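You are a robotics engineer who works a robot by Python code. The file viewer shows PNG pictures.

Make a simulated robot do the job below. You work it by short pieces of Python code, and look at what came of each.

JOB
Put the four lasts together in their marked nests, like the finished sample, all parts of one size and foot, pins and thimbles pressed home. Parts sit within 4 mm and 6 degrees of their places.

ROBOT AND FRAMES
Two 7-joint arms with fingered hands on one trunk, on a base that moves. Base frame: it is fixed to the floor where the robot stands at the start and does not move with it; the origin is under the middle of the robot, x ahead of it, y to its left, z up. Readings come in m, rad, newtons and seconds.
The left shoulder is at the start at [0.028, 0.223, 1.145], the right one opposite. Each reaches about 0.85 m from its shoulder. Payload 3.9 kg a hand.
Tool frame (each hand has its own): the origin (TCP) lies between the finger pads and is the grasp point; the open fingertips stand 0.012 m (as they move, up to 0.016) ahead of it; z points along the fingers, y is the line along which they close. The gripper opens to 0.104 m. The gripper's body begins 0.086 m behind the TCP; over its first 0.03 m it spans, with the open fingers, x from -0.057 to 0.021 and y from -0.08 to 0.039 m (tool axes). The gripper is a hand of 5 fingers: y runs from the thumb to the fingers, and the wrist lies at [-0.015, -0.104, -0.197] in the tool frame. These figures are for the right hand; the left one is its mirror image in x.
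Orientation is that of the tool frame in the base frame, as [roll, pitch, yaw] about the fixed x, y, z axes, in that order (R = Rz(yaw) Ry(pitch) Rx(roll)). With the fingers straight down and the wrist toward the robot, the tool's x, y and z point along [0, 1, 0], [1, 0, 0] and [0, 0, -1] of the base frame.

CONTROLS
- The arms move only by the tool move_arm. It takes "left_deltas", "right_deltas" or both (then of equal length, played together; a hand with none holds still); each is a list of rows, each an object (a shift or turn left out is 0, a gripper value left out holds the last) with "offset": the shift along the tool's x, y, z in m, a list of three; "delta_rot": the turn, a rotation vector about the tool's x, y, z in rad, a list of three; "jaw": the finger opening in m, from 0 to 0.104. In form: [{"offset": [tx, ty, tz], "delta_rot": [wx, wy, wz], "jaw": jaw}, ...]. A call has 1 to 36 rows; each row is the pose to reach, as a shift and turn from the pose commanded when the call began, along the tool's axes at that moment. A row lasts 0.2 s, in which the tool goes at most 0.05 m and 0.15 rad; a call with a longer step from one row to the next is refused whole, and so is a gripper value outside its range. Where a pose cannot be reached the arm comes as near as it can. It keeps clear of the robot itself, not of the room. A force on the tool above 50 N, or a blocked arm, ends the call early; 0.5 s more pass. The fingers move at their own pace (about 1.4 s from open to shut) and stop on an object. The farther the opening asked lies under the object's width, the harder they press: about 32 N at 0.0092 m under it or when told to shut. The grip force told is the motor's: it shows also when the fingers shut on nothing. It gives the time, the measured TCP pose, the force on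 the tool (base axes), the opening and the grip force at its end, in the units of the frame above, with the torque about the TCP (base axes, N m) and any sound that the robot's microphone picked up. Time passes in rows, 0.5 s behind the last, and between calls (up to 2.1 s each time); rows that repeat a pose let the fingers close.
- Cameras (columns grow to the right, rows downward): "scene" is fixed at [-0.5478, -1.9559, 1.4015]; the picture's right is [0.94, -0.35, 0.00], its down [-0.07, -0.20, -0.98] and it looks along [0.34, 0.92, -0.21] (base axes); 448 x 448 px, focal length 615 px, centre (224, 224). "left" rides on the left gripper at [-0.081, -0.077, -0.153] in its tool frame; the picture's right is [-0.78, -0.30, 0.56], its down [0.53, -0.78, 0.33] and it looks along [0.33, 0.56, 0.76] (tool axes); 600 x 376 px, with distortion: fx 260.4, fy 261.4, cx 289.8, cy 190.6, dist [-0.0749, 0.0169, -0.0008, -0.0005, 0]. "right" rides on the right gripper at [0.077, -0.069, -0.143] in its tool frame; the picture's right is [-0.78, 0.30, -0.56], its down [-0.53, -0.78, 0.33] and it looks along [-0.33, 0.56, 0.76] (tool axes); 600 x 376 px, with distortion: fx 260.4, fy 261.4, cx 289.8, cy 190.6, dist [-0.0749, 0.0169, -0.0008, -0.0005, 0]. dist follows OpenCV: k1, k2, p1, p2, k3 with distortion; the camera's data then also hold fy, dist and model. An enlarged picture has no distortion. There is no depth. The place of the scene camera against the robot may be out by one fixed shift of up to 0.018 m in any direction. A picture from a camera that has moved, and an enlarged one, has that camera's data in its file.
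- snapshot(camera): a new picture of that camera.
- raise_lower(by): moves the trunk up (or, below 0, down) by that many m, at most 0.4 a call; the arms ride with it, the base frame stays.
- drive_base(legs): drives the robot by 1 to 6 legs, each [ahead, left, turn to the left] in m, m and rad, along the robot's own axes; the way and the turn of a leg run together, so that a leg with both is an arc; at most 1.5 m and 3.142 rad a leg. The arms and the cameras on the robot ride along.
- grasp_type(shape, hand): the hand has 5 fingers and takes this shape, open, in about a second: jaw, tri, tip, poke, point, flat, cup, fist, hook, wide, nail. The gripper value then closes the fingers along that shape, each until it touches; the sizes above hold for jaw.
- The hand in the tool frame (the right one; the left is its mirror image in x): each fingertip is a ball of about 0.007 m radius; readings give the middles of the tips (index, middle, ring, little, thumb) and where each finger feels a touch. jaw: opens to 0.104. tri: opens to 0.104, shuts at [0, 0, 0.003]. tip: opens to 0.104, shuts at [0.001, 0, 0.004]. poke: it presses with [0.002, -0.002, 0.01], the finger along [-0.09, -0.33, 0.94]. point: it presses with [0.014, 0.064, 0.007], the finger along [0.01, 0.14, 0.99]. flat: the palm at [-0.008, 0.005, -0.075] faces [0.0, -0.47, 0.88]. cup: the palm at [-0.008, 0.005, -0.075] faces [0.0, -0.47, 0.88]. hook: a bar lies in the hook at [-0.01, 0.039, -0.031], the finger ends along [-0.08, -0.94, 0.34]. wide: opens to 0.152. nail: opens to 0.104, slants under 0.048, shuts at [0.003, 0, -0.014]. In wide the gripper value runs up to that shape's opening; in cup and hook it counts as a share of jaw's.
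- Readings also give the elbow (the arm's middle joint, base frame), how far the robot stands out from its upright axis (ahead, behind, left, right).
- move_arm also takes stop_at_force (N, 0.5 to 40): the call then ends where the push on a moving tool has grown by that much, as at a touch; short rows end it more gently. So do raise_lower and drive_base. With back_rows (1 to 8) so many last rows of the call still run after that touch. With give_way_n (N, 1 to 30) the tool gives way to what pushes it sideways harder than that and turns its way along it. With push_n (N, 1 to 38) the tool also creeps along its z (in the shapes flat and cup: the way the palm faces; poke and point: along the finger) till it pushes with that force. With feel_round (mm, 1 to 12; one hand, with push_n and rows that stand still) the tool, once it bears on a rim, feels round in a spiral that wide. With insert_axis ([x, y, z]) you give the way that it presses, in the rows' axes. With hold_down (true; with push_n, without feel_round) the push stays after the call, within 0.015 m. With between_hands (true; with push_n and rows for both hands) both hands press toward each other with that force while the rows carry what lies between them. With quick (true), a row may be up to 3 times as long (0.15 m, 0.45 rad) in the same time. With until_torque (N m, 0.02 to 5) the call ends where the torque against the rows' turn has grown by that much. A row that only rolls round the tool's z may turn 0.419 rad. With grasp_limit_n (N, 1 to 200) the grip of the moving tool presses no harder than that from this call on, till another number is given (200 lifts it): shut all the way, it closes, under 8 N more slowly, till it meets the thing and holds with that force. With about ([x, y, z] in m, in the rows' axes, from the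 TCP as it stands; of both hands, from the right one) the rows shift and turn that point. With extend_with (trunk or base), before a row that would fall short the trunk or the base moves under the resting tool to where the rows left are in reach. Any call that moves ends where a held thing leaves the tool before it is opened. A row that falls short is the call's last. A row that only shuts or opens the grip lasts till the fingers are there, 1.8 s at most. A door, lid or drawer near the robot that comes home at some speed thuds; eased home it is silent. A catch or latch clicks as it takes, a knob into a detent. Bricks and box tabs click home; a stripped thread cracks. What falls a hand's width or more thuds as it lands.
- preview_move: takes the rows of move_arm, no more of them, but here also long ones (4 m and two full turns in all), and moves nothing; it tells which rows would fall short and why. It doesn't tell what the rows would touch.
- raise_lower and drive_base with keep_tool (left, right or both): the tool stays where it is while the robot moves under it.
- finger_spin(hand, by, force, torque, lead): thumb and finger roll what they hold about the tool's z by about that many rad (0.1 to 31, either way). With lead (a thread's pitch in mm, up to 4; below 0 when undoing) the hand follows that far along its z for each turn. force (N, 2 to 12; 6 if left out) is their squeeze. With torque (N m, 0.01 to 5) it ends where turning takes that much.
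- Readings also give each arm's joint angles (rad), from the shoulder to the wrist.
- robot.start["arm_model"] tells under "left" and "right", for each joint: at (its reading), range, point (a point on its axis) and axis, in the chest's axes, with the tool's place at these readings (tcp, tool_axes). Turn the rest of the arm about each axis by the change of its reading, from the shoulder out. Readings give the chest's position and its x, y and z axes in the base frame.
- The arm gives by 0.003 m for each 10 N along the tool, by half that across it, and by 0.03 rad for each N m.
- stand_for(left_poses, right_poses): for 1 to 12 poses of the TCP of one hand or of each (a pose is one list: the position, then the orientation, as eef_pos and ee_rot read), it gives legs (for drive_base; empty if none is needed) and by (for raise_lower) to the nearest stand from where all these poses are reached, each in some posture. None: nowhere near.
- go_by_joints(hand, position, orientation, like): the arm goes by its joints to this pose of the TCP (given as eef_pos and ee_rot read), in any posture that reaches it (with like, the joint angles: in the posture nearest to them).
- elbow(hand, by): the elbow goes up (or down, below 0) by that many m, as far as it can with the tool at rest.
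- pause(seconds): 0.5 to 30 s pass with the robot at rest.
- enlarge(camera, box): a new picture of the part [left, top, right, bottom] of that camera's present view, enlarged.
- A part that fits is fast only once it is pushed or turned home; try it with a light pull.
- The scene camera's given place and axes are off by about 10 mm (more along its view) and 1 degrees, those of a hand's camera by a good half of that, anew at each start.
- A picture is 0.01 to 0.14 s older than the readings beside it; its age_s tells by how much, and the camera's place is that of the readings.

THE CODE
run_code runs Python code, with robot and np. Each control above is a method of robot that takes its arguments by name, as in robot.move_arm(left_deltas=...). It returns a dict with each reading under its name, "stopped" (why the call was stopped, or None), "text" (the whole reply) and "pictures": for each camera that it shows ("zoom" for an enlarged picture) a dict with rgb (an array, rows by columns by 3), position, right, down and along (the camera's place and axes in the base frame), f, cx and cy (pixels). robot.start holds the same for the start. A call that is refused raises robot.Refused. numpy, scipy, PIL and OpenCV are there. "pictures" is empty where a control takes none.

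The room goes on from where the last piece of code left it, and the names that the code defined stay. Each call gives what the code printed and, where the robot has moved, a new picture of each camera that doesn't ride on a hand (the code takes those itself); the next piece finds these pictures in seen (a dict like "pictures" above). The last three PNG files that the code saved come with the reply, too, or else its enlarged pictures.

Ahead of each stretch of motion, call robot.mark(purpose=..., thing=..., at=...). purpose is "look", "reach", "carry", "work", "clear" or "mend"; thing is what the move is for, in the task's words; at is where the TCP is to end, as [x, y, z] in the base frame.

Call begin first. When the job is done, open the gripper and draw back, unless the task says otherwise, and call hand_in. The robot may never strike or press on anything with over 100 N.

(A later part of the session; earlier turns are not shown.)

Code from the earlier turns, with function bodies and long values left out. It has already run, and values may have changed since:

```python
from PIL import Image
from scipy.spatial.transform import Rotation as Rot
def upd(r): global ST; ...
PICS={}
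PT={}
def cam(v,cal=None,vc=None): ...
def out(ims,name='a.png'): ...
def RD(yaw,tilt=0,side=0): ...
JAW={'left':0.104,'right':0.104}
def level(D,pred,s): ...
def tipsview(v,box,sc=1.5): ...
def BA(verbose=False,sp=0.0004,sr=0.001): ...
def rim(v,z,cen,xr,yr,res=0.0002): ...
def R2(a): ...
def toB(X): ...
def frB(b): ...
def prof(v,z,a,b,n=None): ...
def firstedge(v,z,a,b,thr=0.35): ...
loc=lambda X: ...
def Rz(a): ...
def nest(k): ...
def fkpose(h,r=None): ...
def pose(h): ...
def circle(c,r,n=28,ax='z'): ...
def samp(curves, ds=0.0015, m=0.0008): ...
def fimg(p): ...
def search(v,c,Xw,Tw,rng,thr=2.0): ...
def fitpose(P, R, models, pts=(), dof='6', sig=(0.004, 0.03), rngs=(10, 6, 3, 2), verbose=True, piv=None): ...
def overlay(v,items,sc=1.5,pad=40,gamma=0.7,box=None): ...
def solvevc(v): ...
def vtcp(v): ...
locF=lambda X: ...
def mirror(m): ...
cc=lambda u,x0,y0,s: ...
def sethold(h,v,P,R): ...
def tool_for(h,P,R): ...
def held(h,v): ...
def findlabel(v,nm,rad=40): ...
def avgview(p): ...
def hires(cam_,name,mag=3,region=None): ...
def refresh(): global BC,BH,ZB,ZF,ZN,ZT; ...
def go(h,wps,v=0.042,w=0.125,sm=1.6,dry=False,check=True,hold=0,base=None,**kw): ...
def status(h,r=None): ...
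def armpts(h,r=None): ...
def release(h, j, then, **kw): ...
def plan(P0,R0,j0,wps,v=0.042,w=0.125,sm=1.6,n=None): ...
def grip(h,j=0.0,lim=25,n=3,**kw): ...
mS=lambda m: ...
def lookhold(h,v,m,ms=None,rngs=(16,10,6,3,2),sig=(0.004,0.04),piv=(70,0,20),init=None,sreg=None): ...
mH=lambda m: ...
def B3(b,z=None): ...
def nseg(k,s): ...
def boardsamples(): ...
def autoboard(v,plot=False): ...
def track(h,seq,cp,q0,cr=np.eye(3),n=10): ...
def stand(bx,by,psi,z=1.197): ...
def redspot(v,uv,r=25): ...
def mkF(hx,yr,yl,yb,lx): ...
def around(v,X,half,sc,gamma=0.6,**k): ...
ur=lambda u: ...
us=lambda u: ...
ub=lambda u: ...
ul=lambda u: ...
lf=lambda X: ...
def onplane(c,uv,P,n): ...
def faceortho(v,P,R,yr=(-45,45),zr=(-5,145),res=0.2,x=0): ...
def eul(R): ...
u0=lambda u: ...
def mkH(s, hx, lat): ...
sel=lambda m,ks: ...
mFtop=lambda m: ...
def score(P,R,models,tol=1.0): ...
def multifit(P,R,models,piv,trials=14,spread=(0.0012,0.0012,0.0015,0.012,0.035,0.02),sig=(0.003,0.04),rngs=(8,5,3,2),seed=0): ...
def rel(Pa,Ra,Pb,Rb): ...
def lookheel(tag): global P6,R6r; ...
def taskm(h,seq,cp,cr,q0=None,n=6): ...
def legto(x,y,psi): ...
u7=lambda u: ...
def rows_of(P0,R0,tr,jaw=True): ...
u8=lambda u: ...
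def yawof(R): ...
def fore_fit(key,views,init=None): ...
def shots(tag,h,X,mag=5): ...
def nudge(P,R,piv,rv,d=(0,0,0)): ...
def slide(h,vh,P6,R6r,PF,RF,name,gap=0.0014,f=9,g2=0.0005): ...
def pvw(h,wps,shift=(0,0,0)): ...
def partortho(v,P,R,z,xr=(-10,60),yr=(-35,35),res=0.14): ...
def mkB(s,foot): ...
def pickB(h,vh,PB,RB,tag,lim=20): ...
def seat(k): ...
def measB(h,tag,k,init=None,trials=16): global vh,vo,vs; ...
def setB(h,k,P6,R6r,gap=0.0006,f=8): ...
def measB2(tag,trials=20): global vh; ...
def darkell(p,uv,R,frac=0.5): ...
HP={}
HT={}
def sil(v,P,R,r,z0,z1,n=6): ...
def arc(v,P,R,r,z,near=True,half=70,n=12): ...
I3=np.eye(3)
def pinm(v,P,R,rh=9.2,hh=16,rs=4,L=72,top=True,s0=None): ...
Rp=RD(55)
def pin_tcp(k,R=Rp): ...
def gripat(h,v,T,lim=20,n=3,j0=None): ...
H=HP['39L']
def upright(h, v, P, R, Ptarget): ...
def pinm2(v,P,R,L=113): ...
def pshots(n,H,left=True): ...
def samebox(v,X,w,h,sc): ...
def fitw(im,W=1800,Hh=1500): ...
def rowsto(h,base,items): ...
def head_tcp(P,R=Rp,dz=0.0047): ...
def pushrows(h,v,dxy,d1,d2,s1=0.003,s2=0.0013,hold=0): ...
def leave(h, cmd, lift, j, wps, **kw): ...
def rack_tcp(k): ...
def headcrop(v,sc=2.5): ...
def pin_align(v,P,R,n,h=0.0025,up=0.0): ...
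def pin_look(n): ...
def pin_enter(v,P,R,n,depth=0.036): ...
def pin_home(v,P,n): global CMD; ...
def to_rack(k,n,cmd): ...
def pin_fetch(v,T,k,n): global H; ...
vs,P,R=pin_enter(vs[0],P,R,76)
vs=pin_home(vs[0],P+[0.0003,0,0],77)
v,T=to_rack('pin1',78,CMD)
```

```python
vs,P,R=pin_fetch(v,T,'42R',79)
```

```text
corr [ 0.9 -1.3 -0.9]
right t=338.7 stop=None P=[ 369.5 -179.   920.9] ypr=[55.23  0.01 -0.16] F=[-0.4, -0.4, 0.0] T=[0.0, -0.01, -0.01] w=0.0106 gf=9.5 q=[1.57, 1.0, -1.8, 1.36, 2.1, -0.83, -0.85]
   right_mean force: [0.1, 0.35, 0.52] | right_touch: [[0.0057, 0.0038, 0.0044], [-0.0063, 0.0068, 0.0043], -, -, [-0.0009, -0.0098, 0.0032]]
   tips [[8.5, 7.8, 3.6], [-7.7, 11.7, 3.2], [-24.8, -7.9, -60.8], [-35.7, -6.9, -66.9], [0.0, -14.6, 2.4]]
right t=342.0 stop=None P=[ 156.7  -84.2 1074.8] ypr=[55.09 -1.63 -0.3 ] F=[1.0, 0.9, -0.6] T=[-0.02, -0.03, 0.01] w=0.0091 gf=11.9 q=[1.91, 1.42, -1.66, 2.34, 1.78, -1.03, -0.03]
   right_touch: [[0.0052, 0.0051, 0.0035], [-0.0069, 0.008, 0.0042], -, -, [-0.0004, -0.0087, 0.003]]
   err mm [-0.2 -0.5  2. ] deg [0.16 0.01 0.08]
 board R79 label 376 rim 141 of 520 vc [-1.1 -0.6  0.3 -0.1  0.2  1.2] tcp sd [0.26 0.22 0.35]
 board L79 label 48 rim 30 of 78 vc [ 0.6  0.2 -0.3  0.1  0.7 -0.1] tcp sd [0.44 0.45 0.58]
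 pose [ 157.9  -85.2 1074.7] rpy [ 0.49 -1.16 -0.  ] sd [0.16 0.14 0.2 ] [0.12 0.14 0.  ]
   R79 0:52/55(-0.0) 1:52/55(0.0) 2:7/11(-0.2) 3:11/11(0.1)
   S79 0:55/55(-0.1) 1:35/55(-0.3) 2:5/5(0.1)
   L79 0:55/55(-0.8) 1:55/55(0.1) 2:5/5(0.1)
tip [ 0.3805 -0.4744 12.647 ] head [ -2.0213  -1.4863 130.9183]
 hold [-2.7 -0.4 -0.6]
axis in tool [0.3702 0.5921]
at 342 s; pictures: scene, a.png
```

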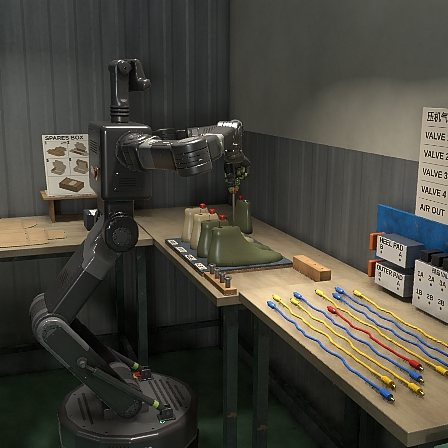

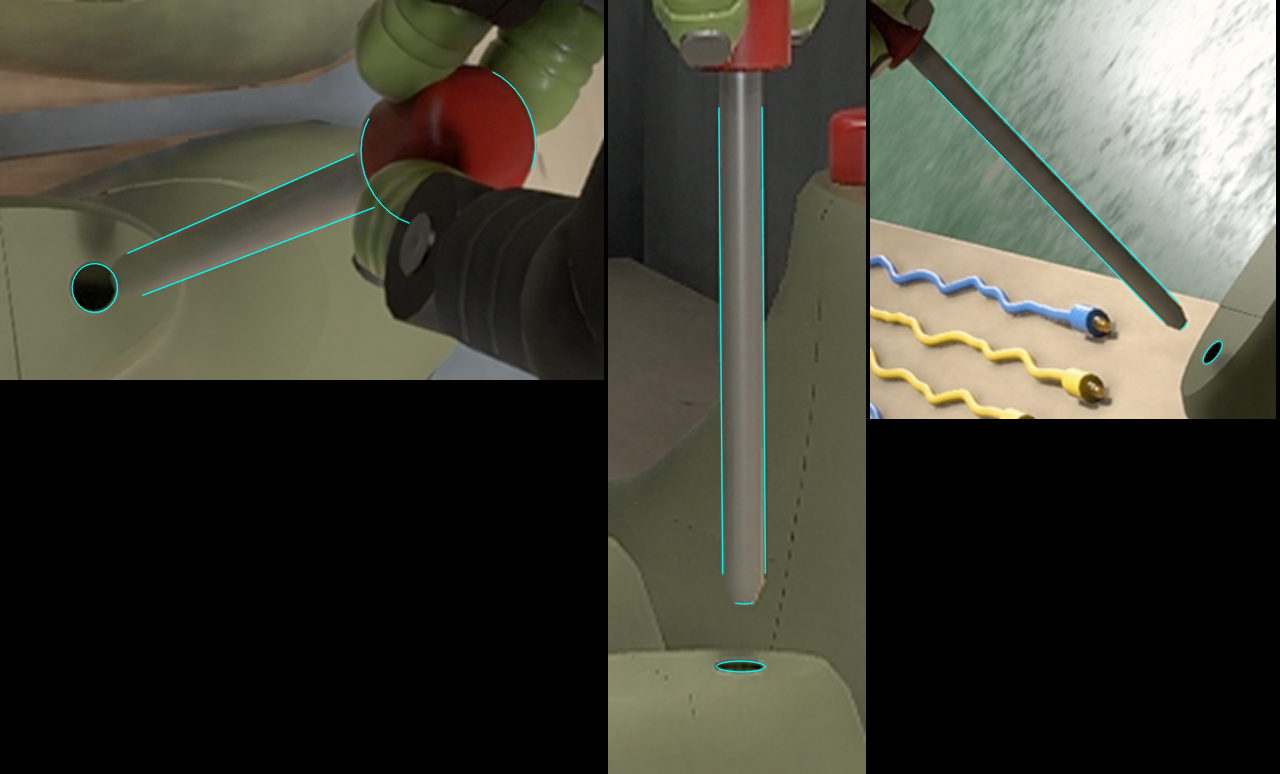

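```python
vs,P,R=pin_enter(vs[0],P,R,80)
```

```text
right t=344.7 stop=None P=[ 158.4  -82.8 1025.4] ypr=[55.08 -0.5  -0.03] F=[0.3, 0.7, 0.1] T=[-0.01, -0.02, -0.01] w=0.0091 gf=12.3 q=[1.79, 1.41, -1.72, 2.35, 1.64, -0.93, -0.02]
   right_touch: [[0.0055, 0.0052, 0.004], [-0.0065, 0.0082, 0.0039], -, -, [-0.0006, -0.008, 0.0031]]
[[0.01, 0.0075, 0.0037], [-0.0085, 0.0119, 0.0038], [-0.0249, -0.0048, -0.0647], [-0.0368, -0.0051, -0.0699], [0.001, -0.0138, 0.003]]
 board R80 label 376 rim 127 of 503 vc [-0.8 -0.2 -0.1  0.4 -0.3  0.3] tcp sd [0.22 0.18 0.33]
 board L80 label 48 rim 32 of 80 vc [ 0.7  0.2 -0.3  0.1  0.6 -0.1] tcp sd [0.44 0.45 0.57]
 pose [ 159.7  -84.3 1025.5] rpy [ 0.11 -0.29  0.03] sd [0.25 0.23 0.31] [0.25 0.28 0.  ]
   R80 0:24/30(0.0) 1:30/30(0.0) 2:7/11(-0.7) 3:11/11(0.0)
   S80 0:35/35(-0.2) 1:30/35(-0.1)
   L80 0:30/30(-0.9) 1:30/30(0.2)
head [-0.1726 -0.5714 81.6889] at top [ 0.2385 -0.4154  0.0012]
 hold [-2.7 -0.4 -0.4]
at 345 s; pictures: scene, a.png
```

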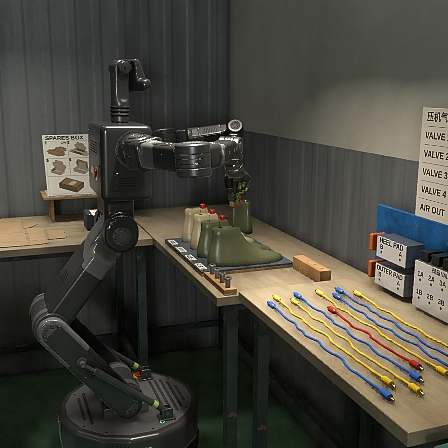

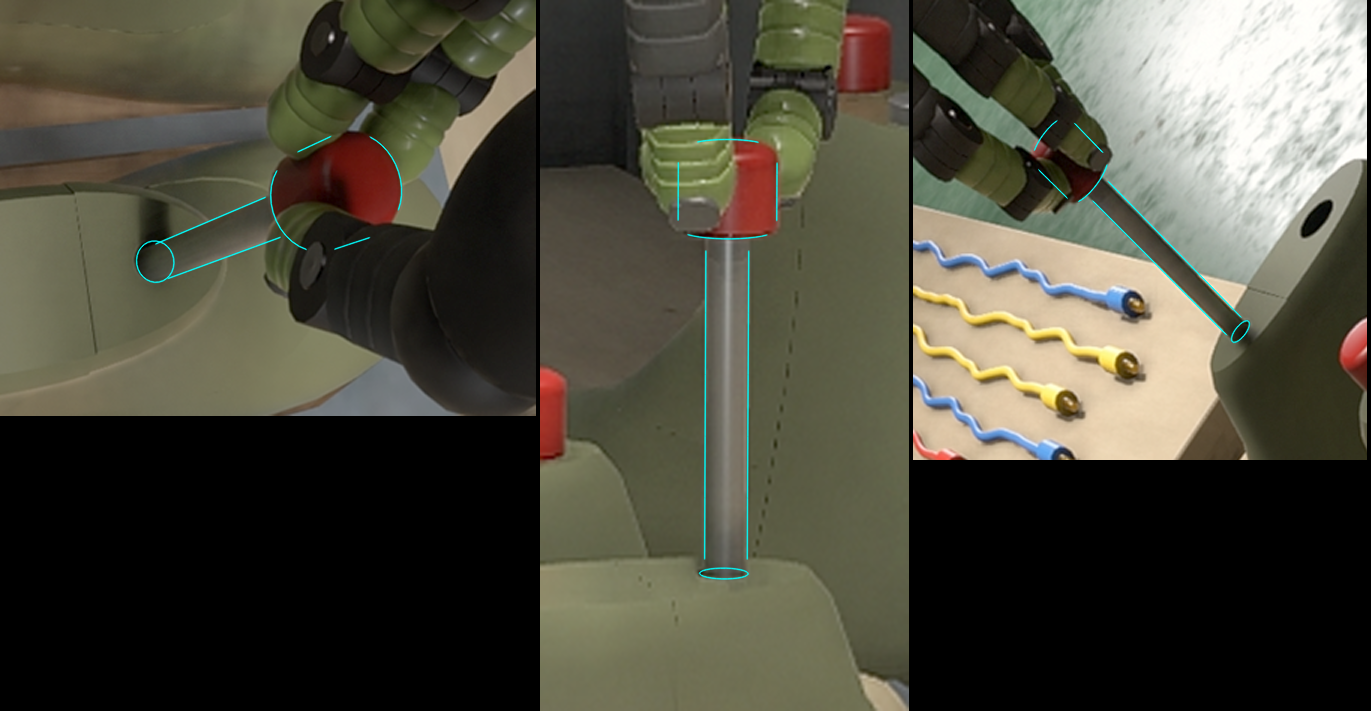

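```python
vs=pin_home(vs[0],P,81)
Image.fromarray(fitw(PICS['R81']['rgb'])).save('b.png')
```

```text
right t=350.8 stop=None P=[157.6 -81.1 956.1] ypr=[55.17 -1.04 -0.38] F=[-4.3, -3.7, 18.8] T=[-0.02, -0.02, -0.05] w=0.0069 gf=21.7 q=[1.61, 1.4, -1.81, 2.34, 1.42, -0.75, -0.01]
   right_mean force: [-4.81, -3.81, 17.63] | right_touch: [[0.0043, -0.0022, 0.0064], [-0.0092, 0.0108, 0.004], -, -, [-0.0009, -0.0054, 0.0021]] | heard: snap
[[0.0077, -0.0025, 0.0013], [-0.0102, 0.0144, 0.0038], [-0.0252, -0.0036, -0.0652], [-0.0368, -0.0051, -0.0699], [0.0005, -0.0104, 0.0019]]
 board R81 label 360 rim 100 of 463 vc [-0.7  0.3 -0.9 -0.4 -0.3  0.7] tcp sd [0.16 0.14 0.3 ]
 board L81 label 50 rim 34 of 86 vc [ 0.7  0.3 -0.2 -0.6  0.9 -0.3] tcp sd [0.44 0.44 0.57]
head [-1.3586  0.2989 12.8771]
at 351 s; pictures: scene, a.png, b.png
```

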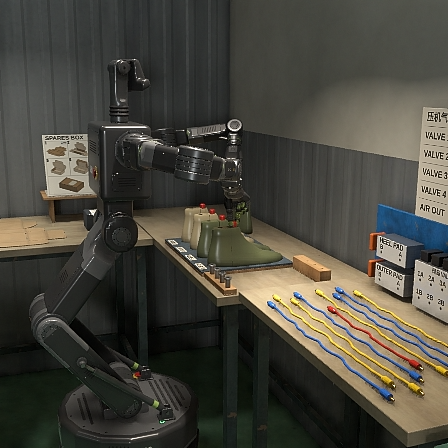

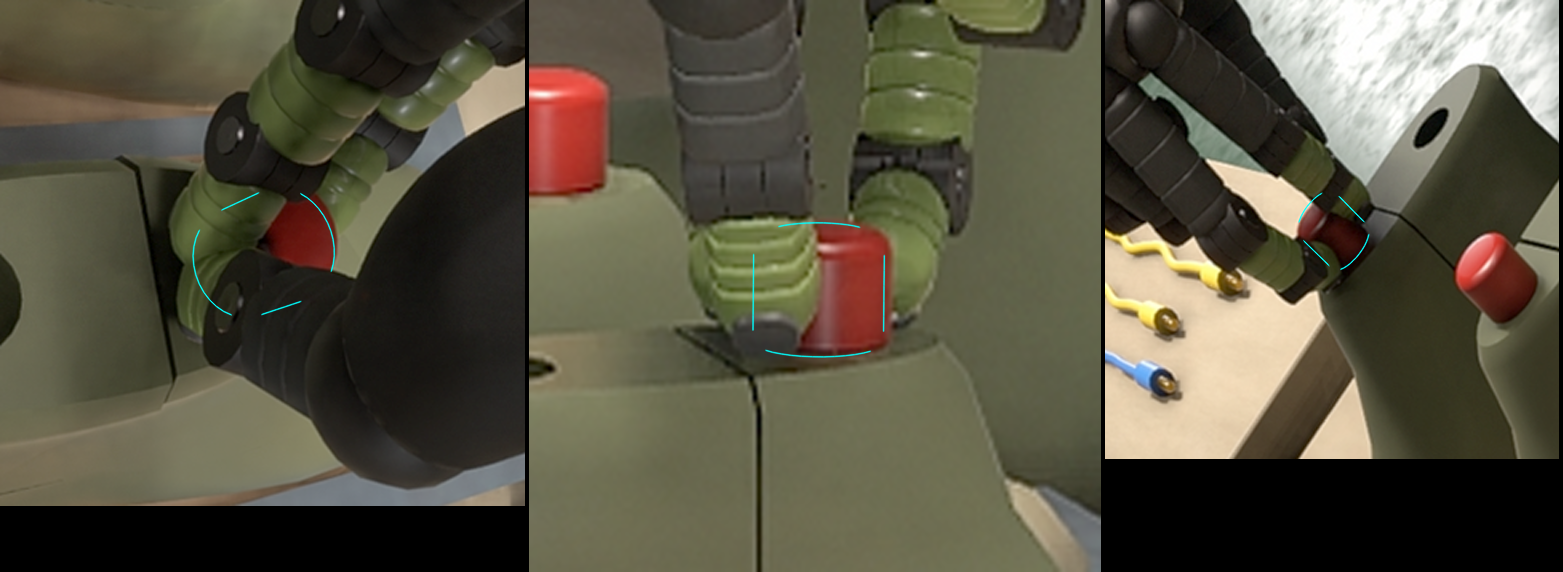

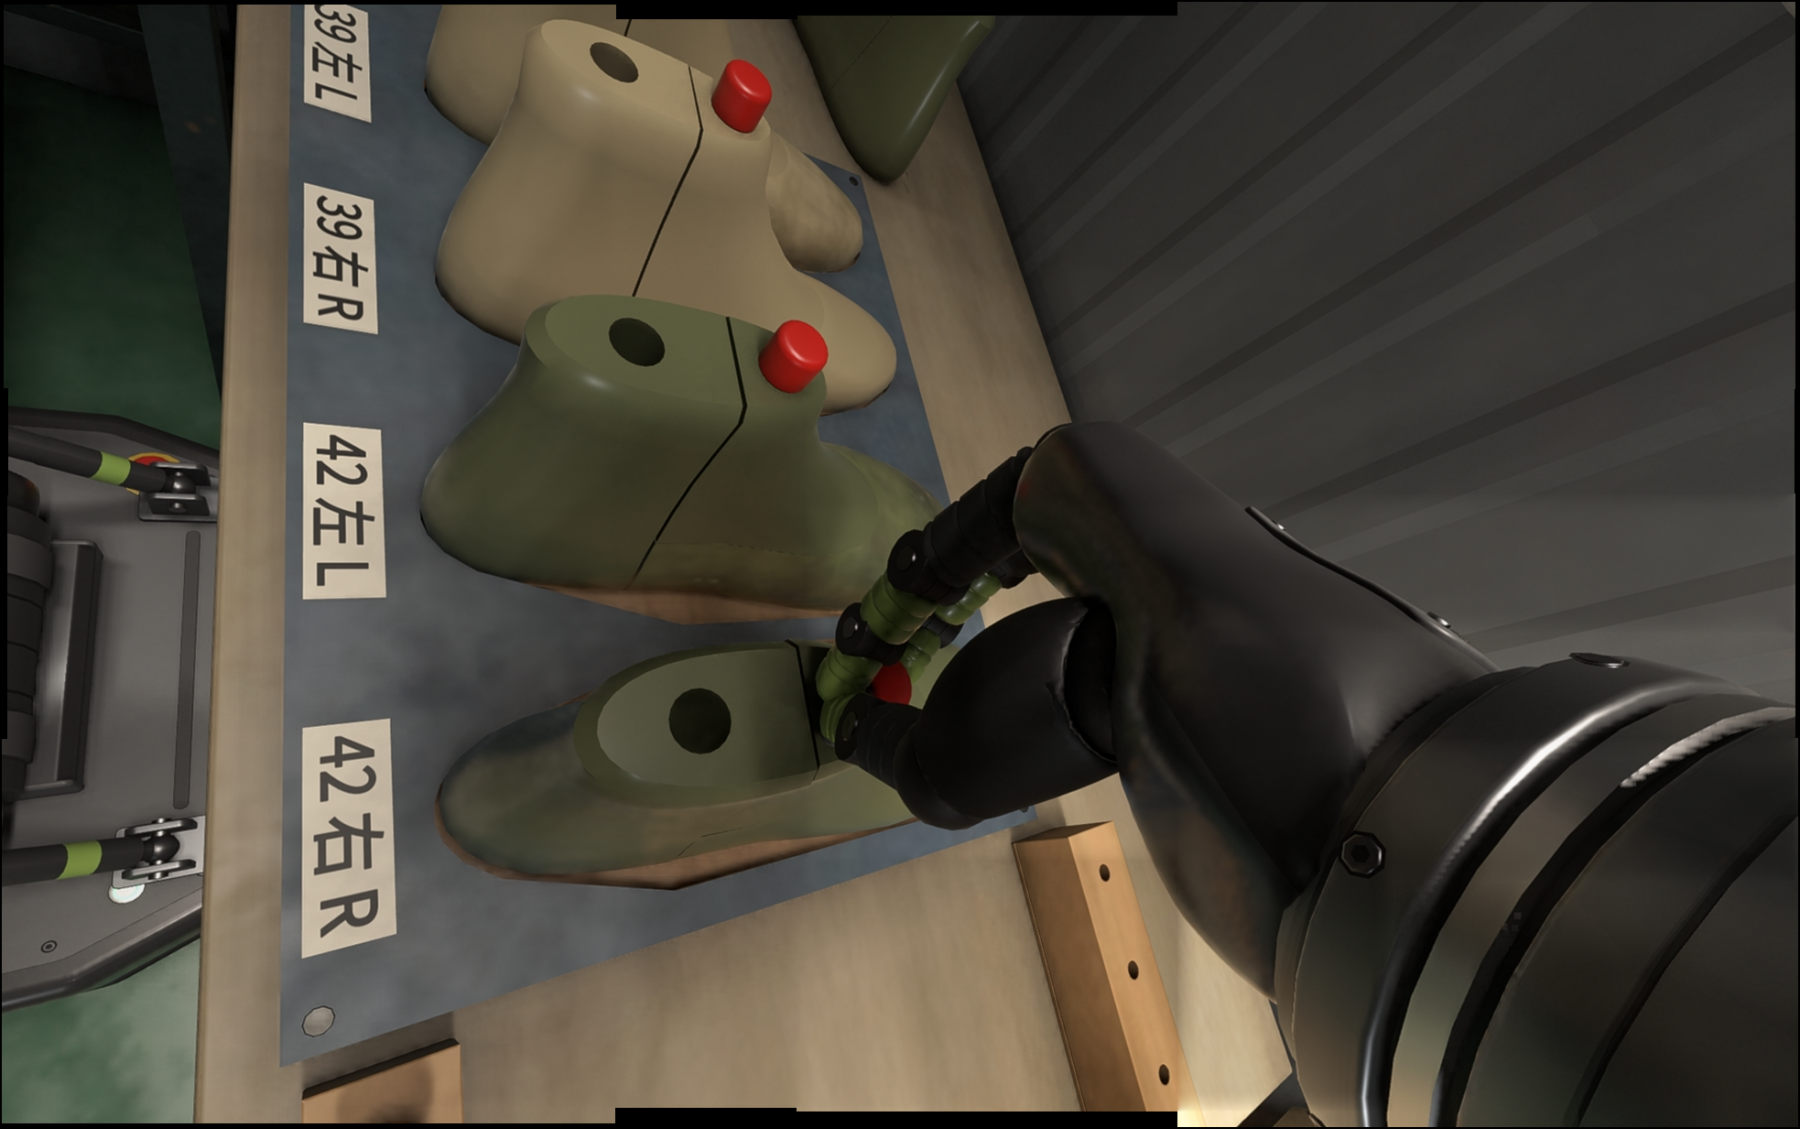

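```python
hires('scene','S82',6,[198,255,248,302])
def thm(v,P,R,rf=12,hf=5,rb=8,L=26,ri=5,body=True):
    c=R.T@(cam(v)['position']-P)*1000; el=np.arctan2(c[2],np.hypot(c[0],c[1]))
    s0=hf+1.5+np.sqrt(rf**2-rb**2)*max(0,np.tan(el))
    m=[circle((0,0,0),ri),arc(v,P,R,rf-0.4,-0.3,False,75),arc(v,P,R,rf-0.2,-hf+0.2,True,70)]
    if body and L>s0+2: m+=sil(v,P,R,rb,-s0,-L)
    return m
TH={k:(PT[k].copy(),I3) for k in('th1','th2','th3','th4')}
out([overlay(v,[(P,R,thm(v,P,R)) for P,R in TH.values()],sc,pad=20) for v,sc in(('S82',5),('L52',3.2))])
for yaw in (55,40,70):
  for k in ('th1','th4'):
    X=PT[k]; print(yaw,k,pvw('right',[(H+[0,0,0.06],RD(55)),(X+[0,0,0.12],RD(yaw)),(X,RD(yaw)),(X+[0,0,0.16],RD(yaw)),(HT['39L']+[0,0,0.07],RD(yaw)),(HT['39L']+[0,0,0.0],RD(yaw)),(HT['39L']+[0,0,0.07],RD(yaw)),(HT['42L']+[0,0,0.07],RD(yaw)),(HT['42L'],RD(yaw)),(HT['42R']+[0,0,0.05],RD(yaw)),(HT['42R'],RD(yaw))]))
```

```text
55 th1 right hand would fall short: row 5, 6, 7, 8, 9, 10 (row 5: joint 4 at its end (1 is at the shoulder); short by 0.426 m and 0.0 rad; another posture of the arm reaches the last pose; with extend_with the robot looks for a place from which the rows are in reach)
55 th4 right hand would fall short: row 5, 6, 7, 8, 9, 10 (row 5: joint 4 at its end (1 is at the shoulder); short by 0.405 m and 0.0 rad; another posture of the arm reaches the last pose; with extend_with the robot looks for a place from which the rows are in reach)
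40 th1 right hand would fall short: row 2, 4, 5, 6, 7, 8, 9, 10, 11 (row 2: joint 4 at its end (1 is at the shoulder); short by 0.047 m and 0.087 rad; the last pose is in reach with the trunk moved by 0.05 m; with extend_with the robot looks for a place from which the rows are in reach)
40 th4 right hand would fall short: row 5, 6, 7, 8, 9, 10, 11 (row 5: joint 4 at its end (1 is at the shoulder); short by 0.454 m and 0.0 rad; the last pose is in reach with the trunk moved by 0.05 m; with extend_with the robot looks for a place from which the rows are in reach)
70 th1 right hand would fall short: row 5, 6 (row 5: joint 4 at its end (1 is at the shoulder); short by 0.372 m and 0.0 rad; another posture of the arm reaches the last pose; with extend_with the robot looks for a place from which the rows are in reach)
70 th4 right hand would fall short: row 5 (row 5: joint 4 at its end (1 is at the shoulder); short by 0.332 m and 0.0 rad; another posture of the arm reaches the last pose; with extend_with the robot looks for a place from which the rows are in reach)
at 351 s; pictures: scene, a.png
```

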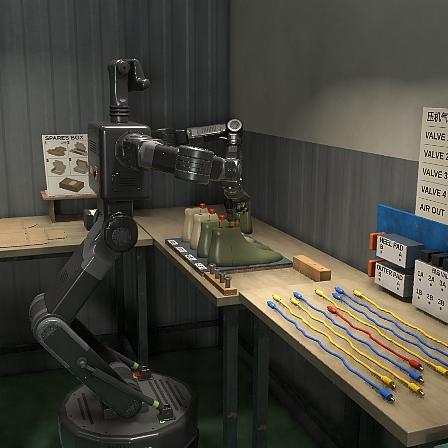

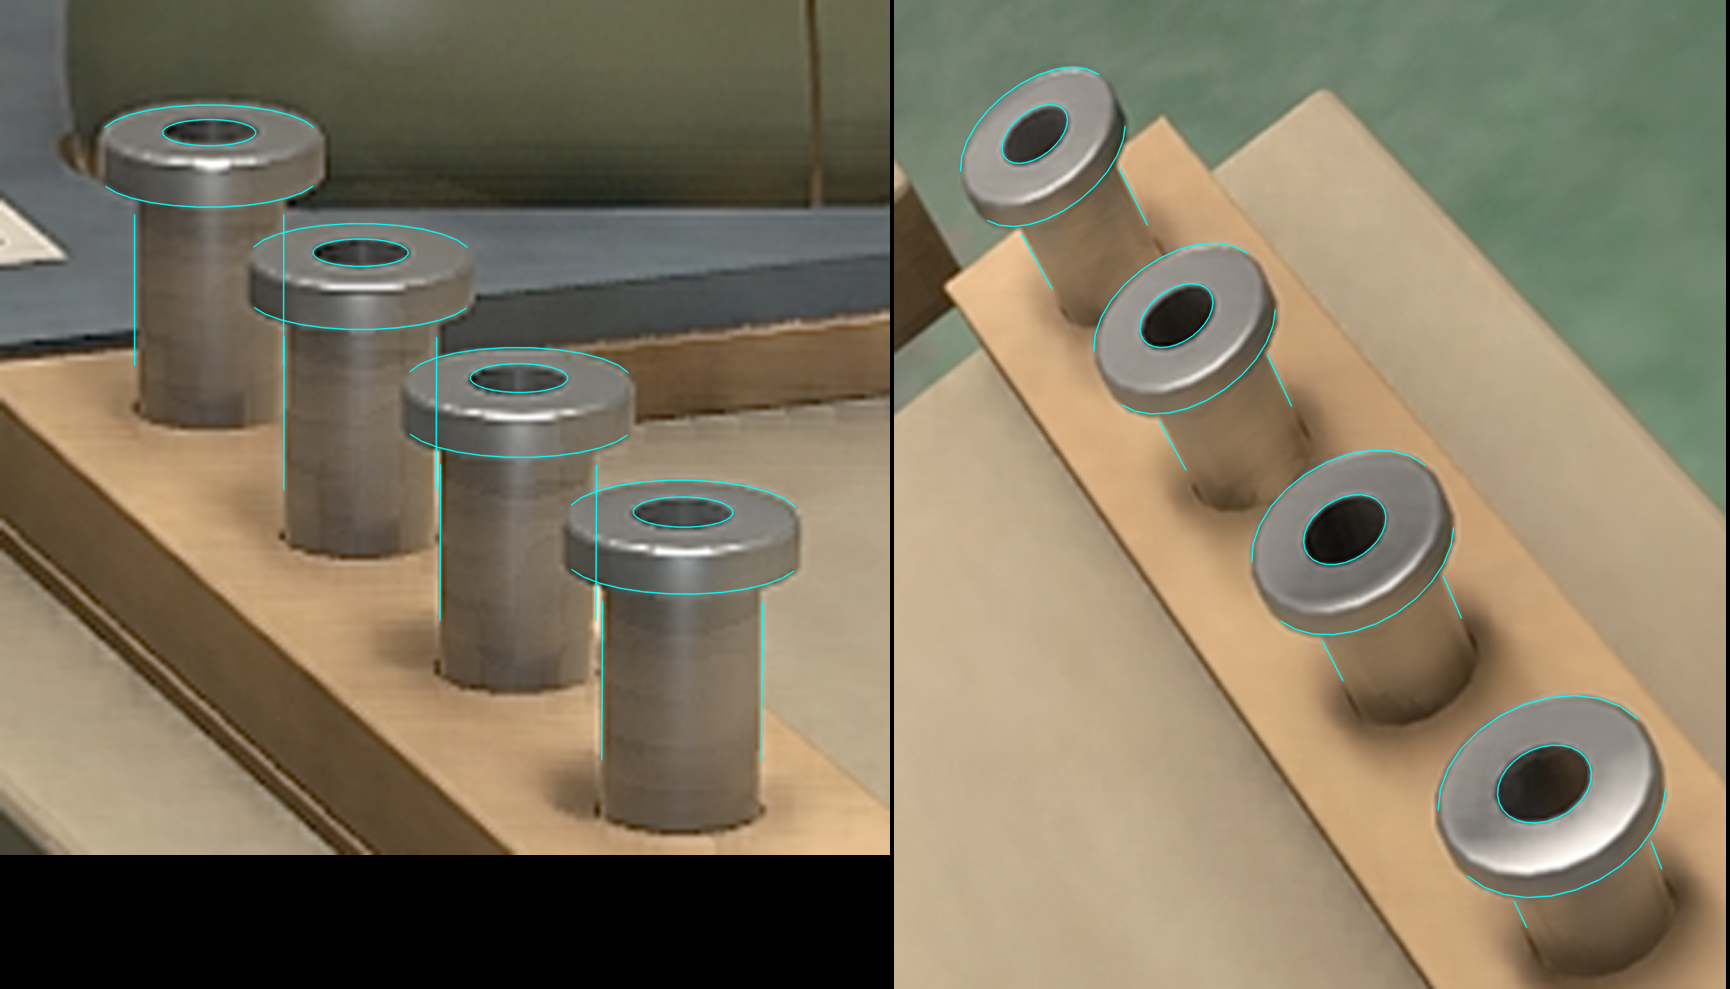

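```python
for k in TH:
    P,R=TH[k]; P,R=fitpose(P,R,{v:thm(v,P,R,rb=7.8) for v in('S82','L52')},sig=(0.002,0.002,0.001,0.02,0.02,1e-5),rngs=(3,2),verbose=False); TH[k]=(P,R); print(k,(P*1000).round(1),Rot.from_matrix(R).as_euler('xyz',degrees=True).round(1))
for yaw in (70,75,80,90):
  Rr=RD(yaw)
  for k in ('th4','th1'):
    X=TH[k][0]; w=[(H+[0,0,0.05],RD(55)),(np.array([0.11,-0.2,0.99]),Rr),(X+[0,0,0.06],Rr),(X,Rr),(X+[0,0,0.04],Rr),(np.array([0.10,max(X[1]+0.03,-0.25),1.0]),Rr),(np.array([0.125,-0.1,1.03]),Rr),(np.array([0.125,0.0,1.03]),Rr),(np.array([0.125,0.1,1.03]),Rr)]
    w+=[(HT['39L']+[0,0,0.07],Rr),(HT['39L']+[0,0,0.005],Rr),(HT['39L']+[0,0,0.07],Rr)]
    for kk in ('39R','42L','42R'): w+=[(HT[kk]+[0,0,0.07],Rr),(HT[kk]+[0,0,0.005],Rr),(HT[kk]+[0,0,0.07],Rr)]
    print(yaw,k,pvw('right',w))
print([ (j['range']) for j in robot.start['arm_model']['right']['joints']] if 'joints' in robot.start['arm_model']['right'] else robot.start['arm_model']['right'].keys())
```

```text
th1 [  50.2 -179.9  847.9] [ 0.3 -0.2 -0. ]
th2 [  50.3 -227.9  847.9] [ 0.3 -0.  -0. ]
th3 [  50.3 -275.8  848. ] [ 0.3 -0.1 -0. ]
th4 [  50.3 -323.9  848. ] [ 0.4 -0.2 -0. ]
70 th4 every row is in reach
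70 th1 every row is in reach
75 th4 every row is in reach
75 th1 every row is in reach
80 th4 every row is in reach
80 th1 every row is in reach
90 th4 every row is in reach
90 th1 every row is in reach
dict_keys(['at', 'range', 'point', 'axis', 'slides', 'tcp', 'tool_axes'])
at 351 s; pictures: scene
```

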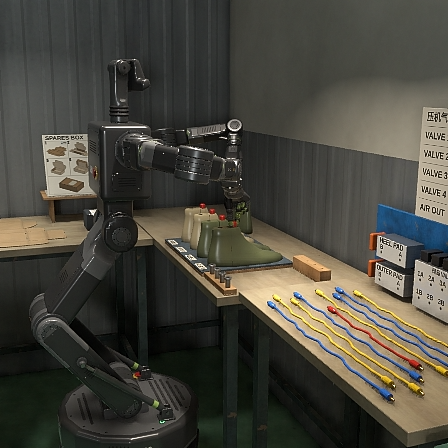

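```python
Rth=RD(80)
def th_tcp(k): 
    P=TH[k][0].copy(); P[2]=0.848; return P+[0,0,-0.0025]-Rth@np.array([-0.0007,0.0006,0.0035])
def leave2(h,cmd,lift,j,wps,**kw):
    # ease off and open together, then go on
    P0,R0=cmd; P1=P0+[0,0,lift]; tr=plan(P1,R0,j,wps,**kw)
    rows=rowsto(h,cmd,[(P1,R0,j),(P1,R0,j),(P1,R0,j)]+[(p,r,jj) for p,r,jj in tr])
    if len(rows)>36: raise Exception('too many rows %d'%len(rows))
    pv=robot.preview_move(**{h+'_deltas':rows})
    if 'every row is in reach' not in pv['text']: print(pv['text']); raise Exception('preview failed')
    r=upd(robot.move_arm(**{h+'_deltas':rows})); JAW[h]=tr[-1][2]; P,R=status(h,r); print('   err mm',((P-tr[-1][0])*1000).round(1),len(rows)); return r
T=th_tcp('th4')
robot.mark(purpose='reach',thing='thimble',at=T.tolist())
leave2('right',CMD,0.009,0.036,[(H+[0,0,0.045],Rp,0.036,0.02),(np.array([0.115,-0.2,0.985]),RD(72),0.036),(T+[0.003,0,0.07],Rth,0.036),(T+[0,-0.0015,0.02],Rth,0.036,0.02)],sm=1.0)
hires('right','R83'); autoboard('R83'); hires('scene','S83',6,[175,195,300,302]); hires('left','L83',4,[60,0,360,200]); autoboard('L83')
print((vtcp('R83')[0]-T)*1000)
Image.fromarray(PICS['S83']['rgb']).resize((1500,1284)).save('b.png')
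out([overlay('R83',[(P,R,thm('R83',P,R,rb=7.8)) for P,R in TH.values()],1.5,pad=120),fitw(PICS['L83']['rgb'],1000,1000)])
```

```text
right t=354.8 stop=None P=[  49.2 -325.4  869.7] ypr=[79.84  0.07  0.03] F=[0.2, 0.1, 0.2] T=[-0.01, -0.01, 0.04] w=0.0369 gf=0.0 q=[1.61, 1.85, -2.03, 1.83, 2.16, -1.13, -1.7]
   err mm [-0.3  0.5  0.7] 15
 board R83 label 253 rim 24 of 277 vc [ 0.1 -0.6 -0.1  0.9  0.3  0.1] tcp sd [0.28 0.55 0.48]
 board L83 label 15 rim 24 of 39 vc [ 0.1  0.8  0.2 -1.3 -0.1  0.1] tcp sd [0.52 0.53 0.61]
[-0.4659 -0.4193 21.1461]
at 355 s; pictures: scene, b.png, a.png
```

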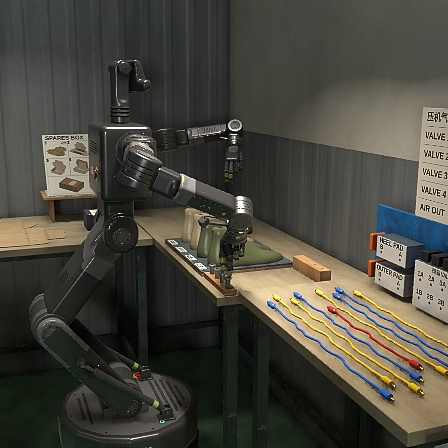

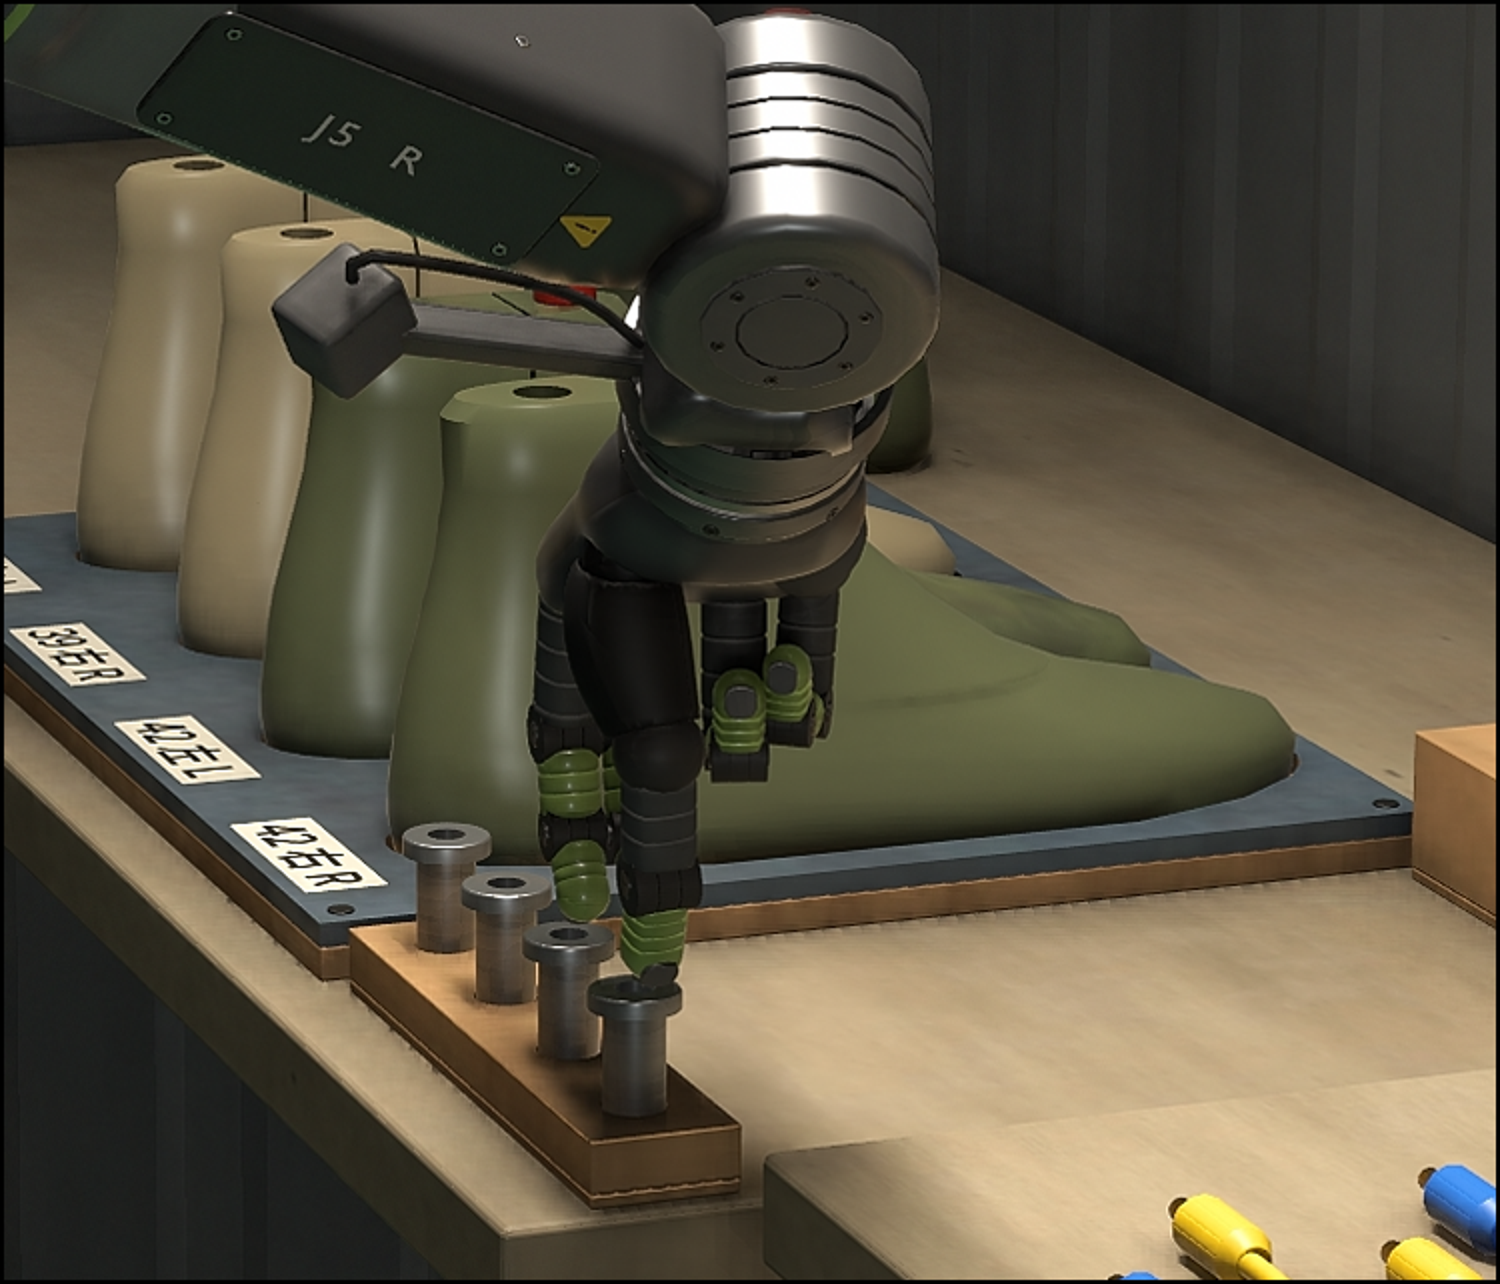

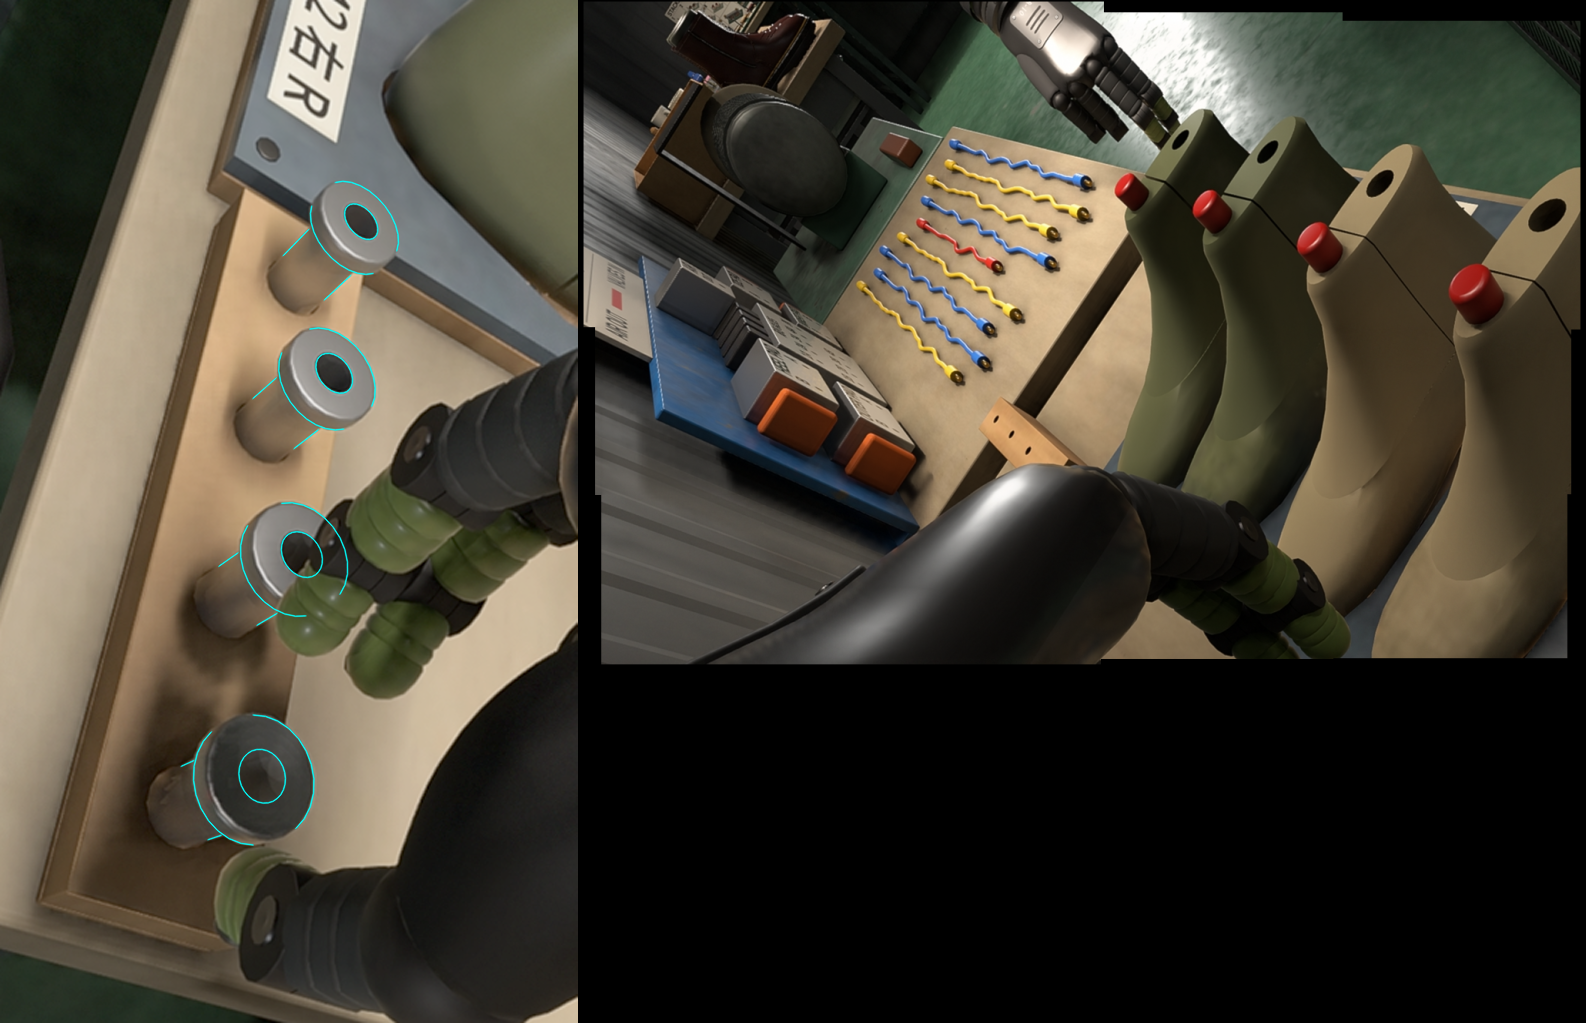

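```python
def th_grip(v,T,lim=12):
    b=vtcp(v); dz=b[0][2]-T[2]
    it=([(T+[0,-0.001,dz/2],Rth,0.035)] if dz>0.006 else [])+[(T+[0,-0.0005,0],Rth,0.035),(T,Rth,0.031)]+[(T,Rth,0.0)]*3
    r=upd(robot.move_arm(right_deltas=rowsto('right',b,it),grasp_limit_n=lim)); JAW['right']=0.0; status('right',r); print(r['right_fingertips']); return r
r=th_grip('R83',T)
hires('right','R84'); autoboard('R84'); hires('scene','S84',6,[200,255,250,302])
print((vtcp('R84')[0]-T)*1000)
P,R=TH['th4']
out([overlay('R84',[(P,R,thm('R84',P,R,rb=7.8))],2.5,pad=110),overlay('S84',[(P,R,thm('S84',P,R,rb=7.8))],5,pad=55)])
```

```text
right t=357.7 stop=None P=[  49.6 -324.2  847. ] ypr=[79.81  0.05  0.04] F=[-0.5, 0.0, 0.2] T=[0.0, -0.01, 0.02] w=0.0139 gf=8.7 q=[1.59, 1.82, -2.09, 1.79, 2.18, -1.07, -1.75]
   right_mean force: [0.12, 0.23, 0.37] | right_touch: [[0.0057, 0.0095, 0.0031], [-0.0086, 0.0102, 0.0032], -, -, [-0.0011, -0.0113, 0.0028]]
[[0.0091, 0.0124, 0.004], [-0.0098, 0.0145, 0.0044], [-0.0253, -0.0074, -0.0605], [-0.0356, -0.0081, -0.0653], [0.0001, -0.0159, 0.0033]]
 board R84 label 209 rim 25 of 235 vc [-0.1 -0.1 -0.1  0.6  0.  -0. ] tcp sd [0.29 0.57 0.46]
[-0.0819  0.2319 -1.881 ]
at 358 s; pictures: scene, a.png
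```

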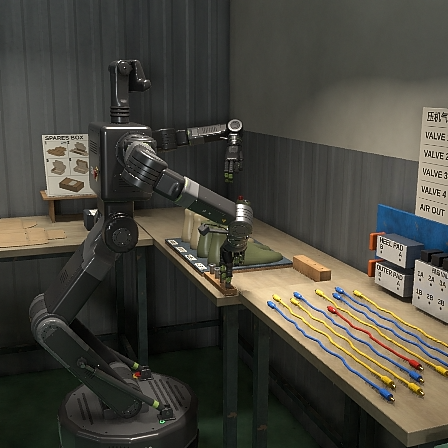

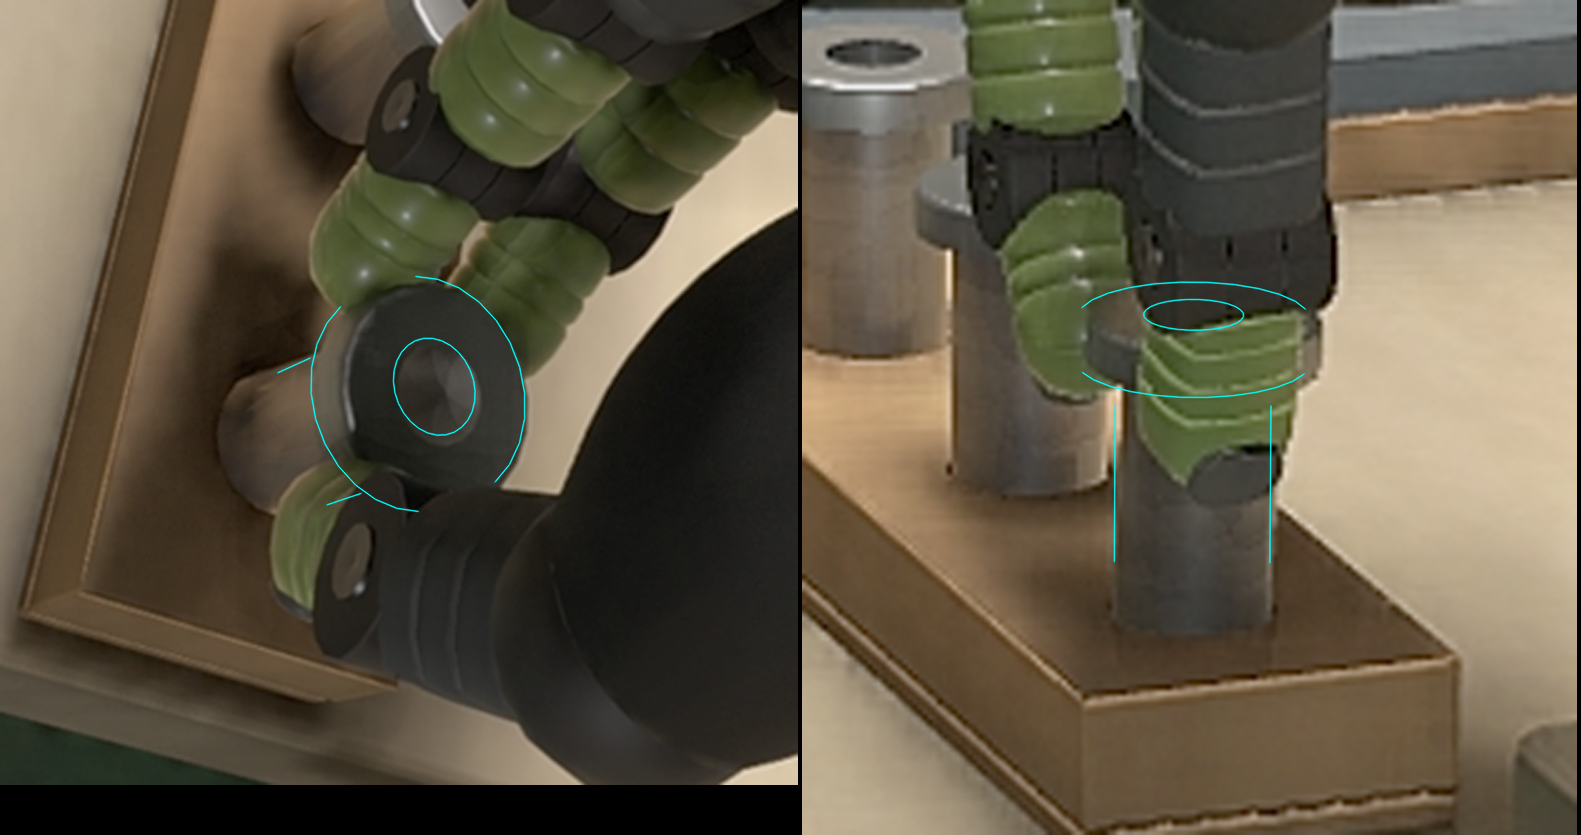

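```python
def th_carry(v,k,n,hz=0.058):
    global H
    H=HT[k]; b=vtcp(v) if isinstance(v,str) else v; Pc=b[0]
    robot.mark(purpose='carry',thing='thimble',at=(H+[0,0,hz]).tolist())
    w=[(Pc+[0,0,0.028],Rth,None,0.013),(Pc+[0.004,0,0.07],Rth,None)]
    if Pc[1]<-0.25: w+=[(np.array([0.095,Pc[1]+0.07,1.0]),Rth,None)]
    else: w+=[(np.array([0.075,Pc[1]+0.01,1.005]),Rth,None)]
    if H[1]>0: w+=[(np.array([0.118,-0.10,1.03]),Rth,None),(H+[0,-0.045,0.082],Rth,None)]
    else: w+=[(H+[-0.008,-0.03,0.08],Rth,None)]
    w+=[(H+[-0.001,0,hz],Rth,None,0.02)]
    go('right',w,base=b,sm=1.1)
    return pshots(n,H)
vs=th_carry('R84','39L',85)
Pt,Rt=vtcp(vs[0]); P=Pt+Rt@np.array([-0.001,0.0003,-0.001]); R=I3
out([overlay(v,[(P,R,thm(v,P,R,rb=7.8,L=45)),(H,I3,[circle((0,0,0),8.15)])],sc,pad=50) for v,sc in zip(vs,(2,3.5,1.6))])
```

```text
right t=363.3 stop=None P=[ 116.2  259.2 1002.7] ypr=[80.37  0.08  0.11] F=[0.6, 0.2, -1.0] T=[-0.01, 0.0, -0.03] w=0.0136 gf=11.7 q=[1.74, 0.22, -1.72, 2.05, 1.31, -0.83, 0.57]
   right_touch: [[0.0054, 0.0079, -0.0003], [-0.0065, 0.009, 0.0002], -, -, [0.0006, -0.0075, -0.0005]]
   err mm [-0.5 -0.3  0.9] deg [-0.06  0.12  0.37]
 board R85 label 167 rim 20 of 189 vc [-1.1 -0.  -0.2  0.2 -1.  -0.1] tcp sd [0.22 0.23 0.56]
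 board L85 label 49 rim 31 of 81 vc [ 0.3  0.3 -0.3 -0.1  0.  -0.1] tcp sd [0.44 0.45 0.58]
at 363 s; pictures: scene, a.png
```

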